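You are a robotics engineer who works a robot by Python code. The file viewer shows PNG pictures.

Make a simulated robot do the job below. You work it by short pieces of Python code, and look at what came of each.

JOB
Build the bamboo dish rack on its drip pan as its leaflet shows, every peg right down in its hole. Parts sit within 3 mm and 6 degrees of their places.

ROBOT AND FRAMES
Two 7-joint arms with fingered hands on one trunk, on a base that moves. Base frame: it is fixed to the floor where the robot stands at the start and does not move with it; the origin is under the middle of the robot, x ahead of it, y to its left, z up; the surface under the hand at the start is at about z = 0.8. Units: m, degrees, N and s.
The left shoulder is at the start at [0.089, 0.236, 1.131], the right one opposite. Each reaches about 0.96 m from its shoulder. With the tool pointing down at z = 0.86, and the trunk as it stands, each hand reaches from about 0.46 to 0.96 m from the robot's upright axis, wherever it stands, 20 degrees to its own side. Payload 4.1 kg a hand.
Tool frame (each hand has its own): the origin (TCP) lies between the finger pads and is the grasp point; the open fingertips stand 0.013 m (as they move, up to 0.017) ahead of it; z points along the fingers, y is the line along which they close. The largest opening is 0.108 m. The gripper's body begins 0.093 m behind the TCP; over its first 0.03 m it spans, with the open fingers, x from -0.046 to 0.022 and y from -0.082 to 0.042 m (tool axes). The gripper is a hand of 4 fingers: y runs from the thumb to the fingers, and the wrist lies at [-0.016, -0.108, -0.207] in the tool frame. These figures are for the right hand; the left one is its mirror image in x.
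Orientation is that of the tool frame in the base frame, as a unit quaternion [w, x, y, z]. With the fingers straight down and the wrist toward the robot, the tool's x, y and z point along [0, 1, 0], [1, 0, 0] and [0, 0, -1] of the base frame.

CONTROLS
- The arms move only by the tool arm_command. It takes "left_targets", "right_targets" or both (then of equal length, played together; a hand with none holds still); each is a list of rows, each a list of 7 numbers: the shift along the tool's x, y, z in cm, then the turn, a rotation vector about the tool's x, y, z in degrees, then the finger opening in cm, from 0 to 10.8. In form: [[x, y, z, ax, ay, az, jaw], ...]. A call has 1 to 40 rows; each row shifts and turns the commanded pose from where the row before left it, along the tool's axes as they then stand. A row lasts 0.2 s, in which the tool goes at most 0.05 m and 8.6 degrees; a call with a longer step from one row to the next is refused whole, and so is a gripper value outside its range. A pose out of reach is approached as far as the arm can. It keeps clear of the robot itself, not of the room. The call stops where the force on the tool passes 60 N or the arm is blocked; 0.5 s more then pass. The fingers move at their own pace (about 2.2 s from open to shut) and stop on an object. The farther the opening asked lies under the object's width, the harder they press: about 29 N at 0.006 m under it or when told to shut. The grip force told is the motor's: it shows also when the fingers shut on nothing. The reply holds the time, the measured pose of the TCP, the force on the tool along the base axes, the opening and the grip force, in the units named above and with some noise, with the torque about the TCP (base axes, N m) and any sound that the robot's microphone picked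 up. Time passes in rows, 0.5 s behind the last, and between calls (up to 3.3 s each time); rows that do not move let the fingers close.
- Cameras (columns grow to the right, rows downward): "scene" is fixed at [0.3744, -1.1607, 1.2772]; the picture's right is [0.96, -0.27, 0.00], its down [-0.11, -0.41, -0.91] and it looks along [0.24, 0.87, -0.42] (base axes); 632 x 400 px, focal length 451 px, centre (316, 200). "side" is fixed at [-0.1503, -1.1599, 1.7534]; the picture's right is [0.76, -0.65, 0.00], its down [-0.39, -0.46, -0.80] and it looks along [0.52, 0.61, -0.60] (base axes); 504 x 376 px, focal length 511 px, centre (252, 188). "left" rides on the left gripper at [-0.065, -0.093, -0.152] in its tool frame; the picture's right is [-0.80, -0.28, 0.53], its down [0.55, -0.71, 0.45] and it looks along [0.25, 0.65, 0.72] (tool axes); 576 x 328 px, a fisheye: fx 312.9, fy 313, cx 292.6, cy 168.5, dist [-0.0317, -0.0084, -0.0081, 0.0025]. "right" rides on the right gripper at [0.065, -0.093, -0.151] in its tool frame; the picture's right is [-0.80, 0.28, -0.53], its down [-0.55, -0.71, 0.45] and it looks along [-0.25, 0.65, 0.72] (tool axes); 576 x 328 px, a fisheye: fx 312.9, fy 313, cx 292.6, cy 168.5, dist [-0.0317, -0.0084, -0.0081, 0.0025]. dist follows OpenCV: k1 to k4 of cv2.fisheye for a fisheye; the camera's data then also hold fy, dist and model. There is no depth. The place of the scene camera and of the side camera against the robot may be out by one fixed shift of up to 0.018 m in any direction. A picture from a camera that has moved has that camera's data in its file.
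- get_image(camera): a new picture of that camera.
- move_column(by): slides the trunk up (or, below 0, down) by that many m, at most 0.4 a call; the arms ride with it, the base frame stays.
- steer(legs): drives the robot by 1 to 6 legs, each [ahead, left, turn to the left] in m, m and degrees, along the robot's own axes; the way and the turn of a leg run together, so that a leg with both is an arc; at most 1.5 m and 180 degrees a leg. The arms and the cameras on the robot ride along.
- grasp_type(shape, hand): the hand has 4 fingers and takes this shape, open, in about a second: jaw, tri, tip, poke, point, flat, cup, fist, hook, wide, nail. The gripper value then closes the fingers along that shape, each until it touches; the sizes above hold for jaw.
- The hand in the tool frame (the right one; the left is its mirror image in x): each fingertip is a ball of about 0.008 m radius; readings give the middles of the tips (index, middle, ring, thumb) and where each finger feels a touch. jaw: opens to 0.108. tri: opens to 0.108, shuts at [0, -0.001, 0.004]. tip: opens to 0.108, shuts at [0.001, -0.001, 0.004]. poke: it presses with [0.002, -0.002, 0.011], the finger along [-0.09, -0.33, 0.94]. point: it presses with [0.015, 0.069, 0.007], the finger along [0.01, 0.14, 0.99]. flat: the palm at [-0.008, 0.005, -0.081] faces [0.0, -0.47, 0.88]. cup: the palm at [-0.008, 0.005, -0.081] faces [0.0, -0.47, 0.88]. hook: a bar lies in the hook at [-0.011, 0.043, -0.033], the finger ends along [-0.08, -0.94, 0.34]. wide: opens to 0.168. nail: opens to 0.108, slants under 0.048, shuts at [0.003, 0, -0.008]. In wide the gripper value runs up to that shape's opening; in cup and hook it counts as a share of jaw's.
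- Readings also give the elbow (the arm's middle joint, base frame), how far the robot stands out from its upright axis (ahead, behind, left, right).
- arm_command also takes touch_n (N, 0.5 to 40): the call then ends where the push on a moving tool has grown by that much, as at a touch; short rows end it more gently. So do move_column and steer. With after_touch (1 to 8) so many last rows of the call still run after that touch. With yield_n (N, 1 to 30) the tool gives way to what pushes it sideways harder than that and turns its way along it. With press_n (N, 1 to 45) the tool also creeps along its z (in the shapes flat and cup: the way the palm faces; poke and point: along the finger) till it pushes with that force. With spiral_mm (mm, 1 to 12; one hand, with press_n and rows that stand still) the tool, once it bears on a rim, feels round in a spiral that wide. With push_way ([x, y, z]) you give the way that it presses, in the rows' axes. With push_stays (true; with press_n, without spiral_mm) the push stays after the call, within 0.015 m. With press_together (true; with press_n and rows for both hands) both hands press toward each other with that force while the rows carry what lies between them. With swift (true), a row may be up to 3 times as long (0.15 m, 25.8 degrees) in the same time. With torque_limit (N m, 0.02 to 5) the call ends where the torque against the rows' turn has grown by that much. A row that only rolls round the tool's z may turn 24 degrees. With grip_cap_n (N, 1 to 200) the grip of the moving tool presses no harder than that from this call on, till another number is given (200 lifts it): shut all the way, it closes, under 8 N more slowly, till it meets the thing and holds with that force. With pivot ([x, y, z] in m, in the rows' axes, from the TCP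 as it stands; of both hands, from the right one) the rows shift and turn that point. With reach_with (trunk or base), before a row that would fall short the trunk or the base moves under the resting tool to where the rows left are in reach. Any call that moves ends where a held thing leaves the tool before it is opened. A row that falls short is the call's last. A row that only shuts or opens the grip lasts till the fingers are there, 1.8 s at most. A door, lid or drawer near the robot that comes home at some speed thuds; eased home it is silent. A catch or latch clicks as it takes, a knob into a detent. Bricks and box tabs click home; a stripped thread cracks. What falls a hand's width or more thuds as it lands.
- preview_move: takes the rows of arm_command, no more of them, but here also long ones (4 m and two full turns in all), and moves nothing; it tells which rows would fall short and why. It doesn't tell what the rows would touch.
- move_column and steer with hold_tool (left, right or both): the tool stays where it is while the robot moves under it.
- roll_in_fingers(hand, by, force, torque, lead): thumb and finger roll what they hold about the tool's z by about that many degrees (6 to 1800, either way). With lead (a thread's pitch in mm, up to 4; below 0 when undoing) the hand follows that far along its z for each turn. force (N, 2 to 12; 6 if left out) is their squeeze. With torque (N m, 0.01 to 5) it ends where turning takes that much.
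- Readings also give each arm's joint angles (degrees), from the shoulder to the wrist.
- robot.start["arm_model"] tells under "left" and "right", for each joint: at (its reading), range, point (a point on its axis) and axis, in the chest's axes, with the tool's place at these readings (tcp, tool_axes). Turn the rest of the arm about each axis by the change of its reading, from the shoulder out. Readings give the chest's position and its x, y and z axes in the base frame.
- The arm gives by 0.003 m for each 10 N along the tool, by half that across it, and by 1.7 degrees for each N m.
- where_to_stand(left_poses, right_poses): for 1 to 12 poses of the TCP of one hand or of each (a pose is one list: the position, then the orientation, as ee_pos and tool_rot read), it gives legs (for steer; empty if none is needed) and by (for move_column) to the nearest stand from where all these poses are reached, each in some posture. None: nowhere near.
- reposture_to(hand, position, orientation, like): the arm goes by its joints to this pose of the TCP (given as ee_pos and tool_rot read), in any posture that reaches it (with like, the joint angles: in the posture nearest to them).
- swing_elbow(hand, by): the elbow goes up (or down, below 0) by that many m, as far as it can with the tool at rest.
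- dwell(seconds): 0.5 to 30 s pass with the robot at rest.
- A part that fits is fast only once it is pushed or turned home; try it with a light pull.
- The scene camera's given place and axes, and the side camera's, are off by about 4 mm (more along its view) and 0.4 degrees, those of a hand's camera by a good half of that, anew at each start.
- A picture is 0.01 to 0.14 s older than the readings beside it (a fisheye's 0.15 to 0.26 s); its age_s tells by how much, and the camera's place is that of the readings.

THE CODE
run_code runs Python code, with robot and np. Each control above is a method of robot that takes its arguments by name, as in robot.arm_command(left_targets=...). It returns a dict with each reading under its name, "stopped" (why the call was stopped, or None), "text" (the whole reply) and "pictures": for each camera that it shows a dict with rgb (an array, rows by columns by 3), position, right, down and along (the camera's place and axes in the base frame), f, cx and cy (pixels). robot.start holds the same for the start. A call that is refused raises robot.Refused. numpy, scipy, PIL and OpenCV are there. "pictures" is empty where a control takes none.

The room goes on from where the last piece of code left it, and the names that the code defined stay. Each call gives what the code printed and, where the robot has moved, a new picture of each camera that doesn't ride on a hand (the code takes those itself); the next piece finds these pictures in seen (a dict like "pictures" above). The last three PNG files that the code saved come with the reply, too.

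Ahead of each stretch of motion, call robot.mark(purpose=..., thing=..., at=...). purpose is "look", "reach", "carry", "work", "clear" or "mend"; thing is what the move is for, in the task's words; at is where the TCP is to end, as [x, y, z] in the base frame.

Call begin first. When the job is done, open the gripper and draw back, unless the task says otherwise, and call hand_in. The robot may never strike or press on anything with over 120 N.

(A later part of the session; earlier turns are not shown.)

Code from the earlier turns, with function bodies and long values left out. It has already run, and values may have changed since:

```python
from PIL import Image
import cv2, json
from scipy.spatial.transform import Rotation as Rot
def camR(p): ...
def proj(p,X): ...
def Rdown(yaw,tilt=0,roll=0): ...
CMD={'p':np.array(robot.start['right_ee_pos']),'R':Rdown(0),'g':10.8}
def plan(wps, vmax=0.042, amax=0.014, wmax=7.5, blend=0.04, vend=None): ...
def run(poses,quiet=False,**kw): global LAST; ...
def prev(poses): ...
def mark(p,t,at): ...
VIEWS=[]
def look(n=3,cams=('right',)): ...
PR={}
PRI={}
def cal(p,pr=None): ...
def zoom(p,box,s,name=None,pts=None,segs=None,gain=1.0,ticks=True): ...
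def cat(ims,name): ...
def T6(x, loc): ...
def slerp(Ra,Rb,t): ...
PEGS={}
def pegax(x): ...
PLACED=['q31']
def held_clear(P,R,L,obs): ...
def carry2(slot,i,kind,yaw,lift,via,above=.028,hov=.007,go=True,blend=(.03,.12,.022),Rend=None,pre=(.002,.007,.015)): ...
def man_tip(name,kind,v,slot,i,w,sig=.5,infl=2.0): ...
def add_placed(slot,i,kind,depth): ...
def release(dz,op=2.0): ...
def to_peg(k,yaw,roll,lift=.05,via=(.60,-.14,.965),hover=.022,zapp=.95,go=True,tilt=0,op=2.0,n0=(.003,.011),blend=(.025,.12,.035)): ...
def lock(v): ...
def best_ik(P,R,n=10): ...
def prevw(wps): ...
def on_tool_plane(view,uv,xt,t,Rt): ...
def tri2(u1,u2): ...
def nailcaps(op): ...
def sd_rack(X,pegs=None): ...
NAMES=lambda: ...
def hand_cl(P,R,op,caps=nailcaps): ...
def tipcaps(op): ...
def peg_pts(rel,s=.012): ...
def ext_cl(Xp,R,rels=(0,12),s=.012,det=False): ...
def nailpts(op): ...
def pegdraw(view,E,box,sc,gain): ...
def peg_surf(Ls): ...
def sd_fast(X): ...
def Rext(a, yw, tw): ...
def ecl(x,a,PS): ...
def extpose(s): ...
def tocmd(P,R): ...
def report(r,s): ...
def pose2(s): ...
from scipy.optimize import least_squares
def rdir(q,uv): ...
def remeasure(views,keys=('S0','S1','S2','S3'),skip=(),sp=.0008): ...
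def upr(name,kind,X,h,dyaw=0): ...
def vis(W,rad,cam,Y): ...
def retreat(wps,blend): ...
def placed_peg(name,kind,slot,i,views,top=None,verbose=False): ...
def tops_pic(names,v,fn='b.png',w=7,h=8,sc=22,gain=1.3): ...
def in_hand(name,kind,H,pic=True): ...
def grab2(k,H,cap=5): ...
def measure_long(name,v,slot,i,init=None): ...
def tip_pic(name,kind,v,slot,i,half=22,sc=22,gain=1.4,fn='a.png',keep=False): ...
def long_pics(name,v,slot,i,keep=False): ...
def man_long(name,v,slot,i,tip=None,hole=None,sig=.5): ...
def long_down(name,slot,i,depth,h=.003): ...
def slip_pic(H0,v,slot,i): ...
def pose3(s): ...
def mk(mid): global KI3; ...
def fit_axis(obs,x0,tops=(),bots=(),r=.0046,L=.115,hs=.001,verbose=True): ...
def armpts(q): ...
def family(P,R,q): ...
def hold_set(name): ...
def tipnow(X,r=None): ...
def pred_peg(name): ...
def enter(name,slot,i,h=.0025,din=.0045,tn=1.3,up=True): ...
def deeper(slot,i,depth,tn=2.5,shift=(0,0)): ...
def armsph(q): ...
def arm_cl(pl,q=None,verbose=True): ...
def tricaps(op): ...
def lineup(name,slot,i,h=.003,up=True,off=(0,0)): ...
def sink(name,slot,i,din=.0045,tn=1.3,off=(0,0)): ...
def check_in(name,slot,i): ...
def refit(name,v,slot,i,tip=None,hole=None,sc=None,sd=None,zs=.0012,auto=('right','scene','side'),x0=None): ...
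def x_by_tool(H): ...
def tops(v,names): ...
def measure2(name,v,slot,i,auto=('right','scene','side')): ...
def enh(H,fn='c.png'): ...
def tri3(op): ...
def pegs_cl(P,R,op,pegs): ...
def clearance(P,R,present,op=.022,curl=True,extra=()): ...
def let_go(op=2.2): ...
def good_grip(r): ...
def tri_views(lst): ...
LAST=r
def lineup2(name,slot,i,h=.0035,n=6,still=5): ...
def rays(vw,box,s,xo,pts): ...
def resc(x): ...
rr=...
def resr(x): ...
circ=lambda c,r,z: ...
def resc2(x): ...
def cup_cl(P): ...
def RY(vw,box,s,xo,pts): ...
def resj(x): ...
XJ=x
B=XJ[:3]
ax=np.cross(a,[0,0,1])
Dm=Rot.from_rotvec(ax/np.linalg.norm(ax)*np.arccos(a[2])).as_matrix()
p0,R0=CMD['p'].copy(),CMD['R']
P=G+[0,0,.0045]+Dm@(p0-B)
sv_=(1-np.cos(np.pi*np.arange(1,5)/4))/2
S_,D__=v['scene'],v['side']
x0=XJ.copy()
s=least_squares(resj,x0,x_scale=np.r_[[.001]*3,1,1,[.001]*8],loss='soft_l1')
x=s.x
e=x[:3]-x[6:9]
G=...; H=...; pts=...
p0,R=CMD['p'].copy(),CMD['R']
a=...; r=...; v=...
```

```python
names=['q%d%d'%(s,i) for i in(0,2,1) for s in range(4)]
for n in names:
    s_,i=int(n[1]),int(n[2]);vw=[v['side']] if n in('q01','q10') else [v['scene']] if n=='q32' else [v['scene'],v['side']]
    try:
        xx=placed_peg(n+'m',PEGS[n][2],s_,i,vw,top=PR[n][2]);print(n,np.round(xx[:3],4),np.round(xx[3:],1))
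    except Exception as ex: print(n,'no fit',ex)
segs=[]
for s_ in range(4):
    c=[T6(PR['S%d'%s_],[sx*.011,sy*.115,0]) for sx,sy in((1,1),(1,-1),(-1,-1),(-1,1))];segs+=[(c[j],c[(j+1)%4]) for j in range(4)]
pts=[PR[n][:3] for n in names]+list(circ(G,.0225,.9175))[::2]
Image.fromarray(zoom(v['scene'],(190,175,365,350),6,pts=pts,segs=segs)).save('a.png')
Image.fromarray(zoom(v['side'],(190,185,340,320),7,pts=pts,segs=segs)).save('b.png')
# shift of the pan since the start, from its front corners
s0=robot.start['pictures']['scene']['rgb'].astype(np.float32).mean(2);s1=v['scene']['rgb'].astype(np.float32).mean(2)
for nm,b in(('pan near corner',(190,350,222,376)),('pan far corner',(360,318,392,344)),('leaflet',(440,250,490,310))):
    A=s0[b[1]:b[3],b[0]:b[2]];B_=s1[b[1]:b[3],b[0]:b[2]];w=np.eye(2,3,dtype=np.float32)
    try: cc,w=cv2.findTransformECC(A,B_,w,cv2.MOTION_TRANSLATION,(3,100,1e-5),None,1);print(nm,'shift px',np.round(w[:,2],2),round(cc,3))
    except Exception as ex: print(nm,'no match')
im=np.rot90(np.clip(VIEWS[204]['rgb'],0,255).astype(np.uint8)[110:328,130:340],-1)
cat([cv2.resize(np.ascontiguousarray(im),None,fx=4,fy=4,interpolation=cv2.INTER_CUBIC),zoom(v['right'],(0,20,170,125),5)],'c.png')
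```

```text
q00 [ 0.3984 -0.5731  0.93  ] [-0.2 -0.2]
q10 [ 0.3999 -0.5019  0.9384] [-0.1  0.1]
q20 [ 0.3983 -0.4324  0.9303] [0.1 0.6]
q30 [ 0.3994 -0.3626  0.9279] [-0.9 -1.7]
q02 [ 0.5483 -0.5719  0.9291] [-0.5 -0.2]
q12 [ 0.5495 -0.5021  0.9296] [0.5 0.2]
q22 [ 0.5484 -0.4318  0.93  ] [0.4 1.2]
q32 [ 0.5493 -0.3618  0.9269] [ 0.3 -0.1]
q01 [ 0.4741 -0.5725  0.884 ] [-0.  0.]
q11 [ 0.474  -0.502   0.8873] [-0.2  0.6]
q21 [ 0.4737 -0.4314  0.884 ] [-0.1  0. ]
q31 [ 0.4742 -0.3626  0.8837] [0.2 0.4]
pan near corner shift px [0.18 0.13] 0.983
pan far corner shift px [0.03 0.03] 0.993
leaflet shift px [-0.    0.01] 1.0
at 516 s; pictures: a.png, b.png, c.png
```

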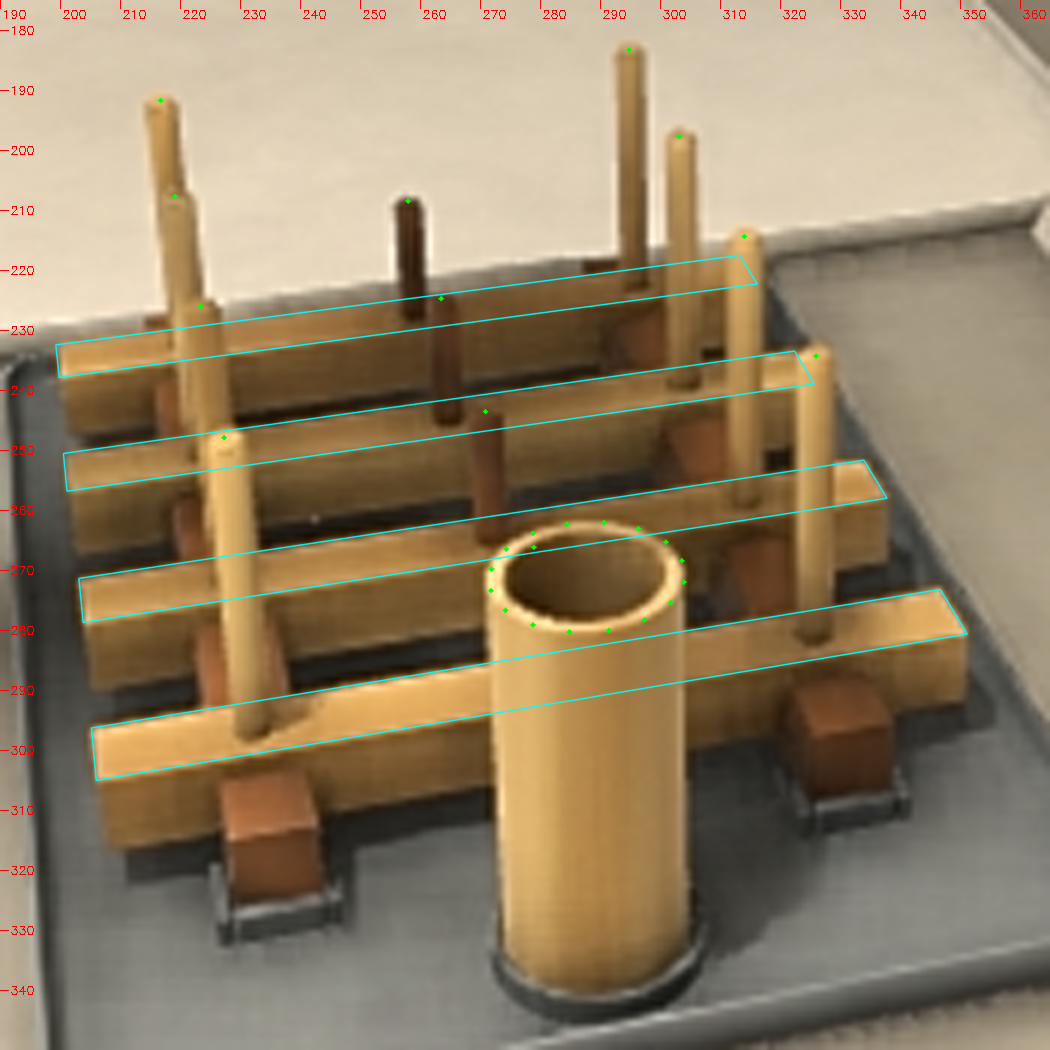

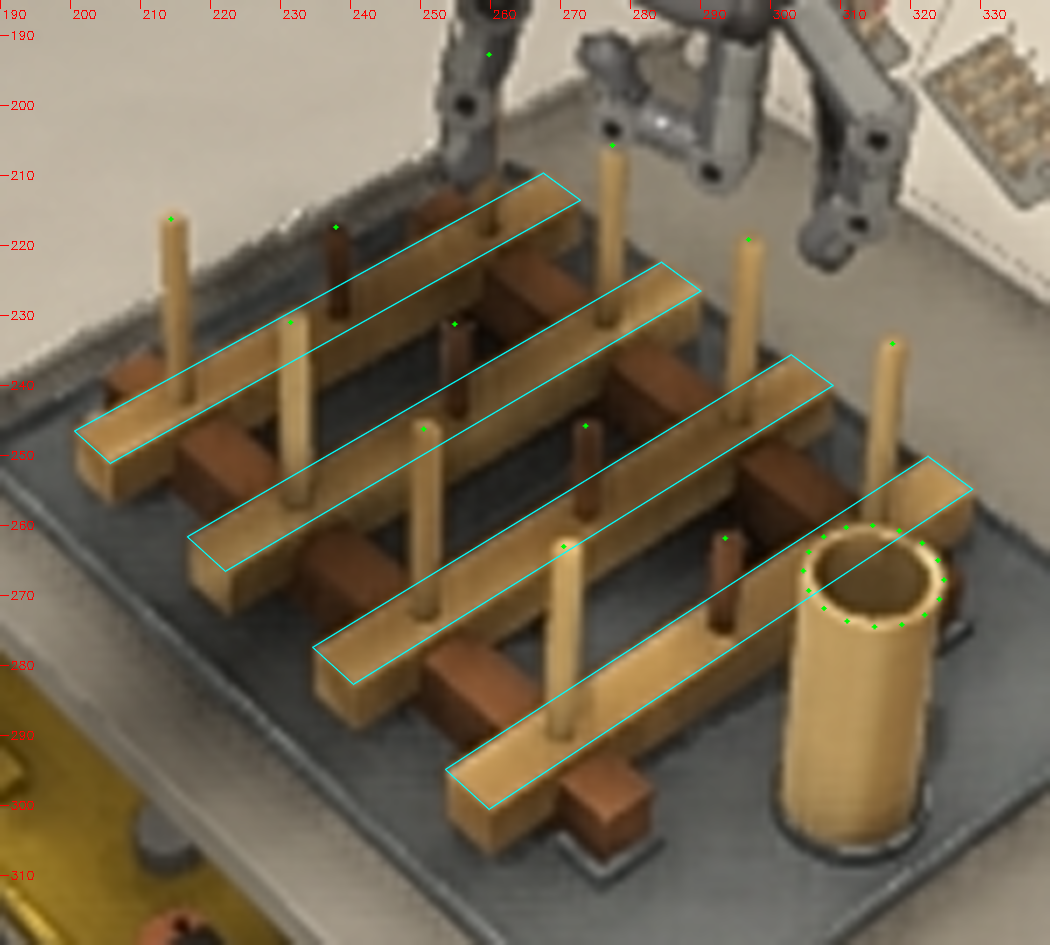

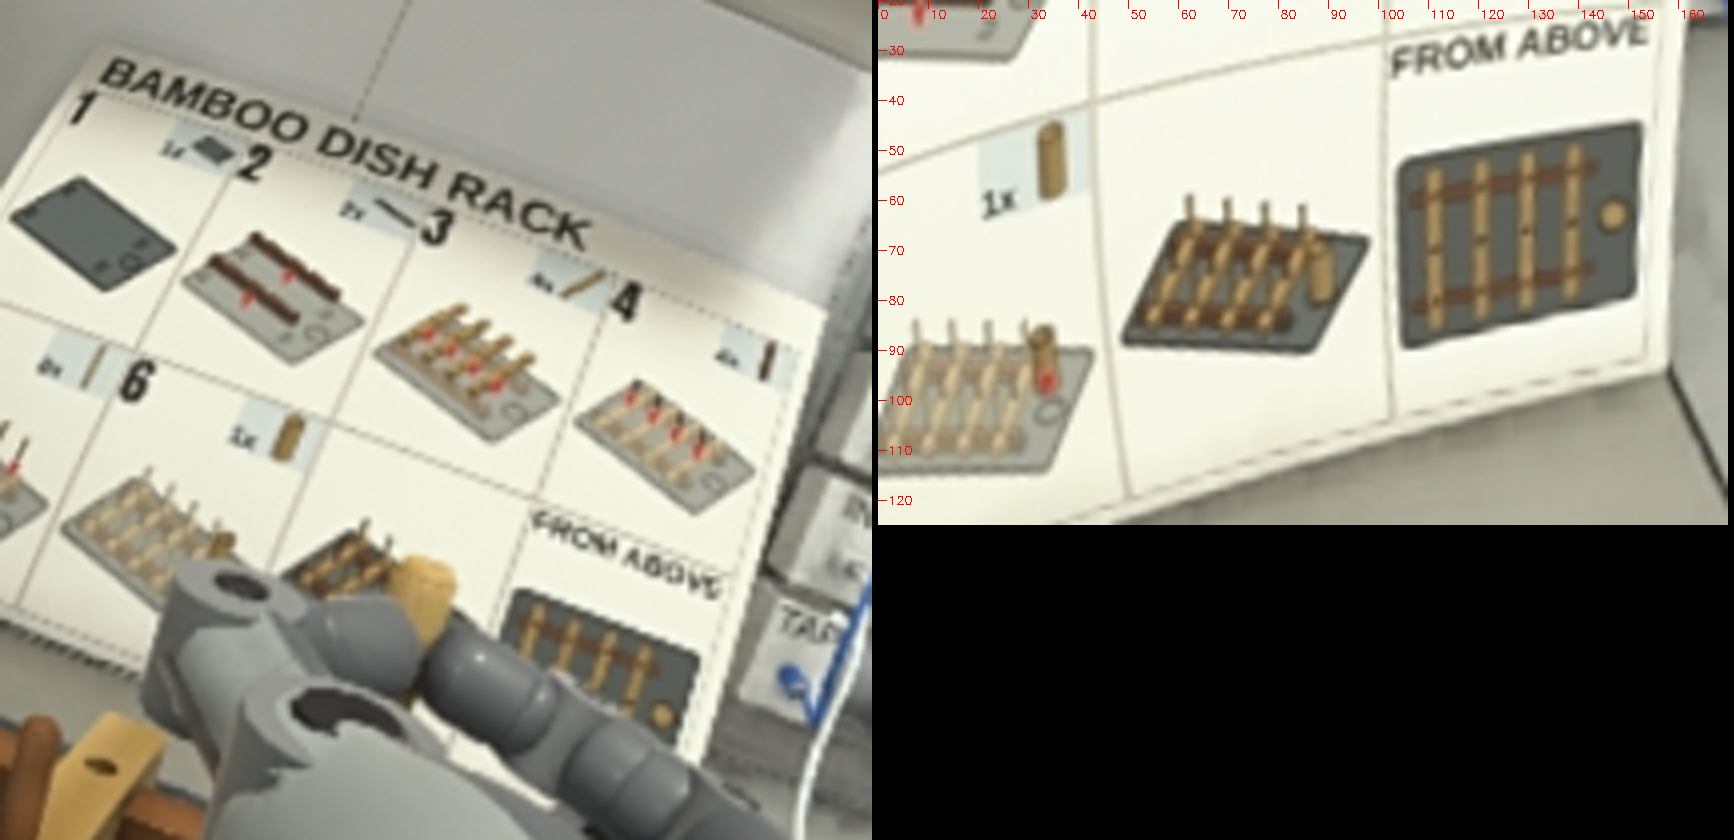

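```python
def tops_pic2(names,v,fn,w=7,h=9,sc=20,gain=1.15):
    rows=[]
    for c in('scene','side'):
        q=cal(v[c]);ims=[]
        for n in names:
            top=PR[n][:3];u=proj(q,top)
            M=np.array([[1/sc,0,u[0]-w-.5+.5/sc],[0,1/sc,u[1]-h-.5+.5/sc]])
            im=cv2.warpAffine(np.clip(v[c]['rgb']*gain,0,255).astype(np.uint8),M,(2*w*sc,2*h*sc),flags=cv2.INTER_CUBIC|cv2.WARP_INVERSE_MAP)
            for dz,col in((0,(0,255,255)),(.009,(255,0,0))):
                for t in np.linspace(0,2*np.pi,13):
                    ww=(proj(q,top+[.004*np.cos(t),.004*np.sin(t),dz])-u+[w,h])*sc;cv2.circle(im,(int(ww[0]),int(ww[1])),1,col,-1)
            cv2.putText(im,n,(4,16),0,.55,(255,0,0),1);ims.append(im)
        rows.append(np.hstack(ims))
    Image.fromarray(np.vstack(rows)).save(fn)
tops_pic2(['q00','q10','q20','q30'],v,'a.png');tops_pic2(['q01','q11','q21','q31'],v,'b.png',gain=1.7)
print(LAST['right_gripper_width'],LAST.get('right_touch'),LAST['left_gripper_width'])
```

```text
0.0925 None 0.1079
at 516 s; pictures: a.png, b.png
```

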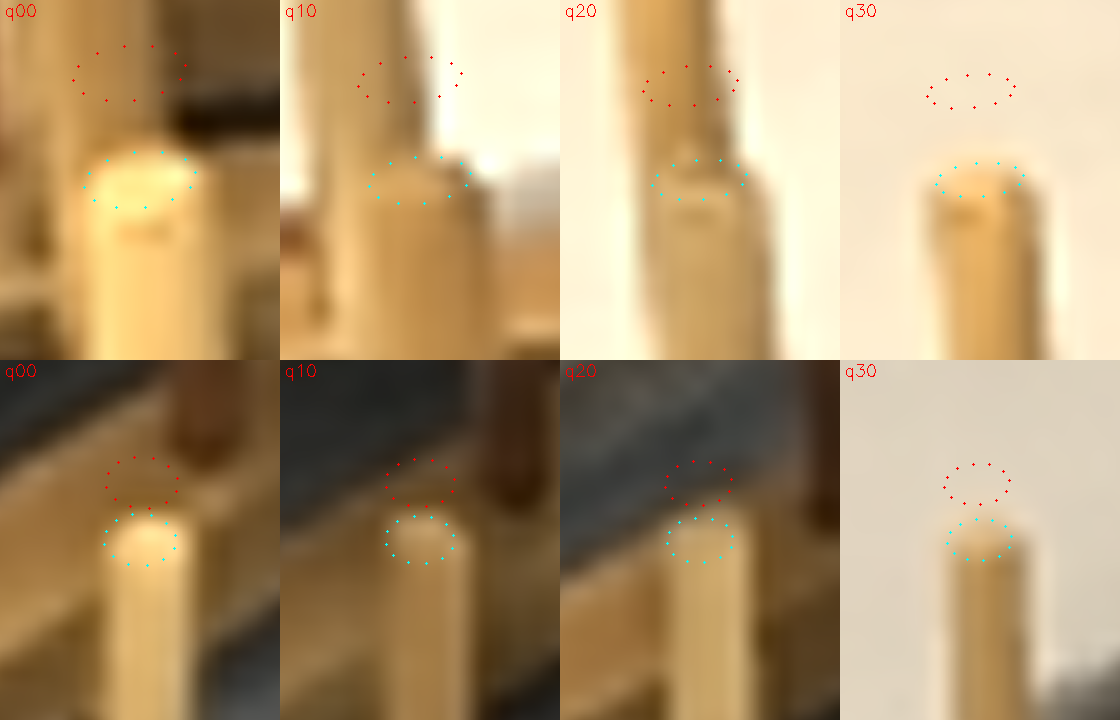

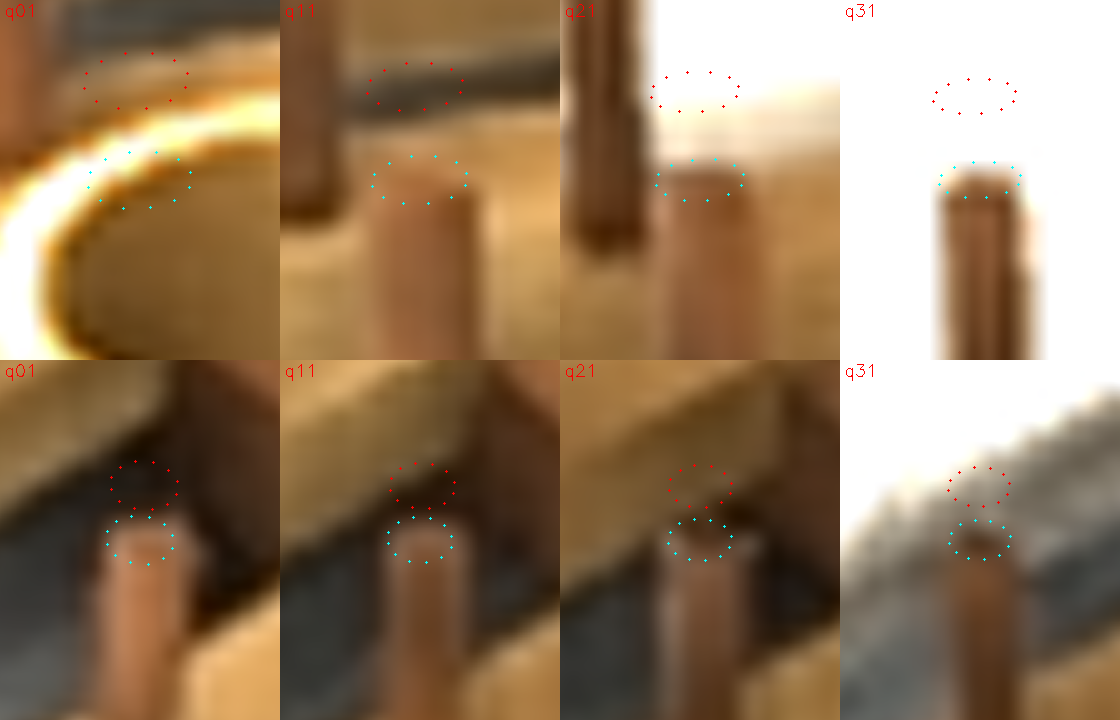

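Request:
hand_in()

```text
Handed in.
```

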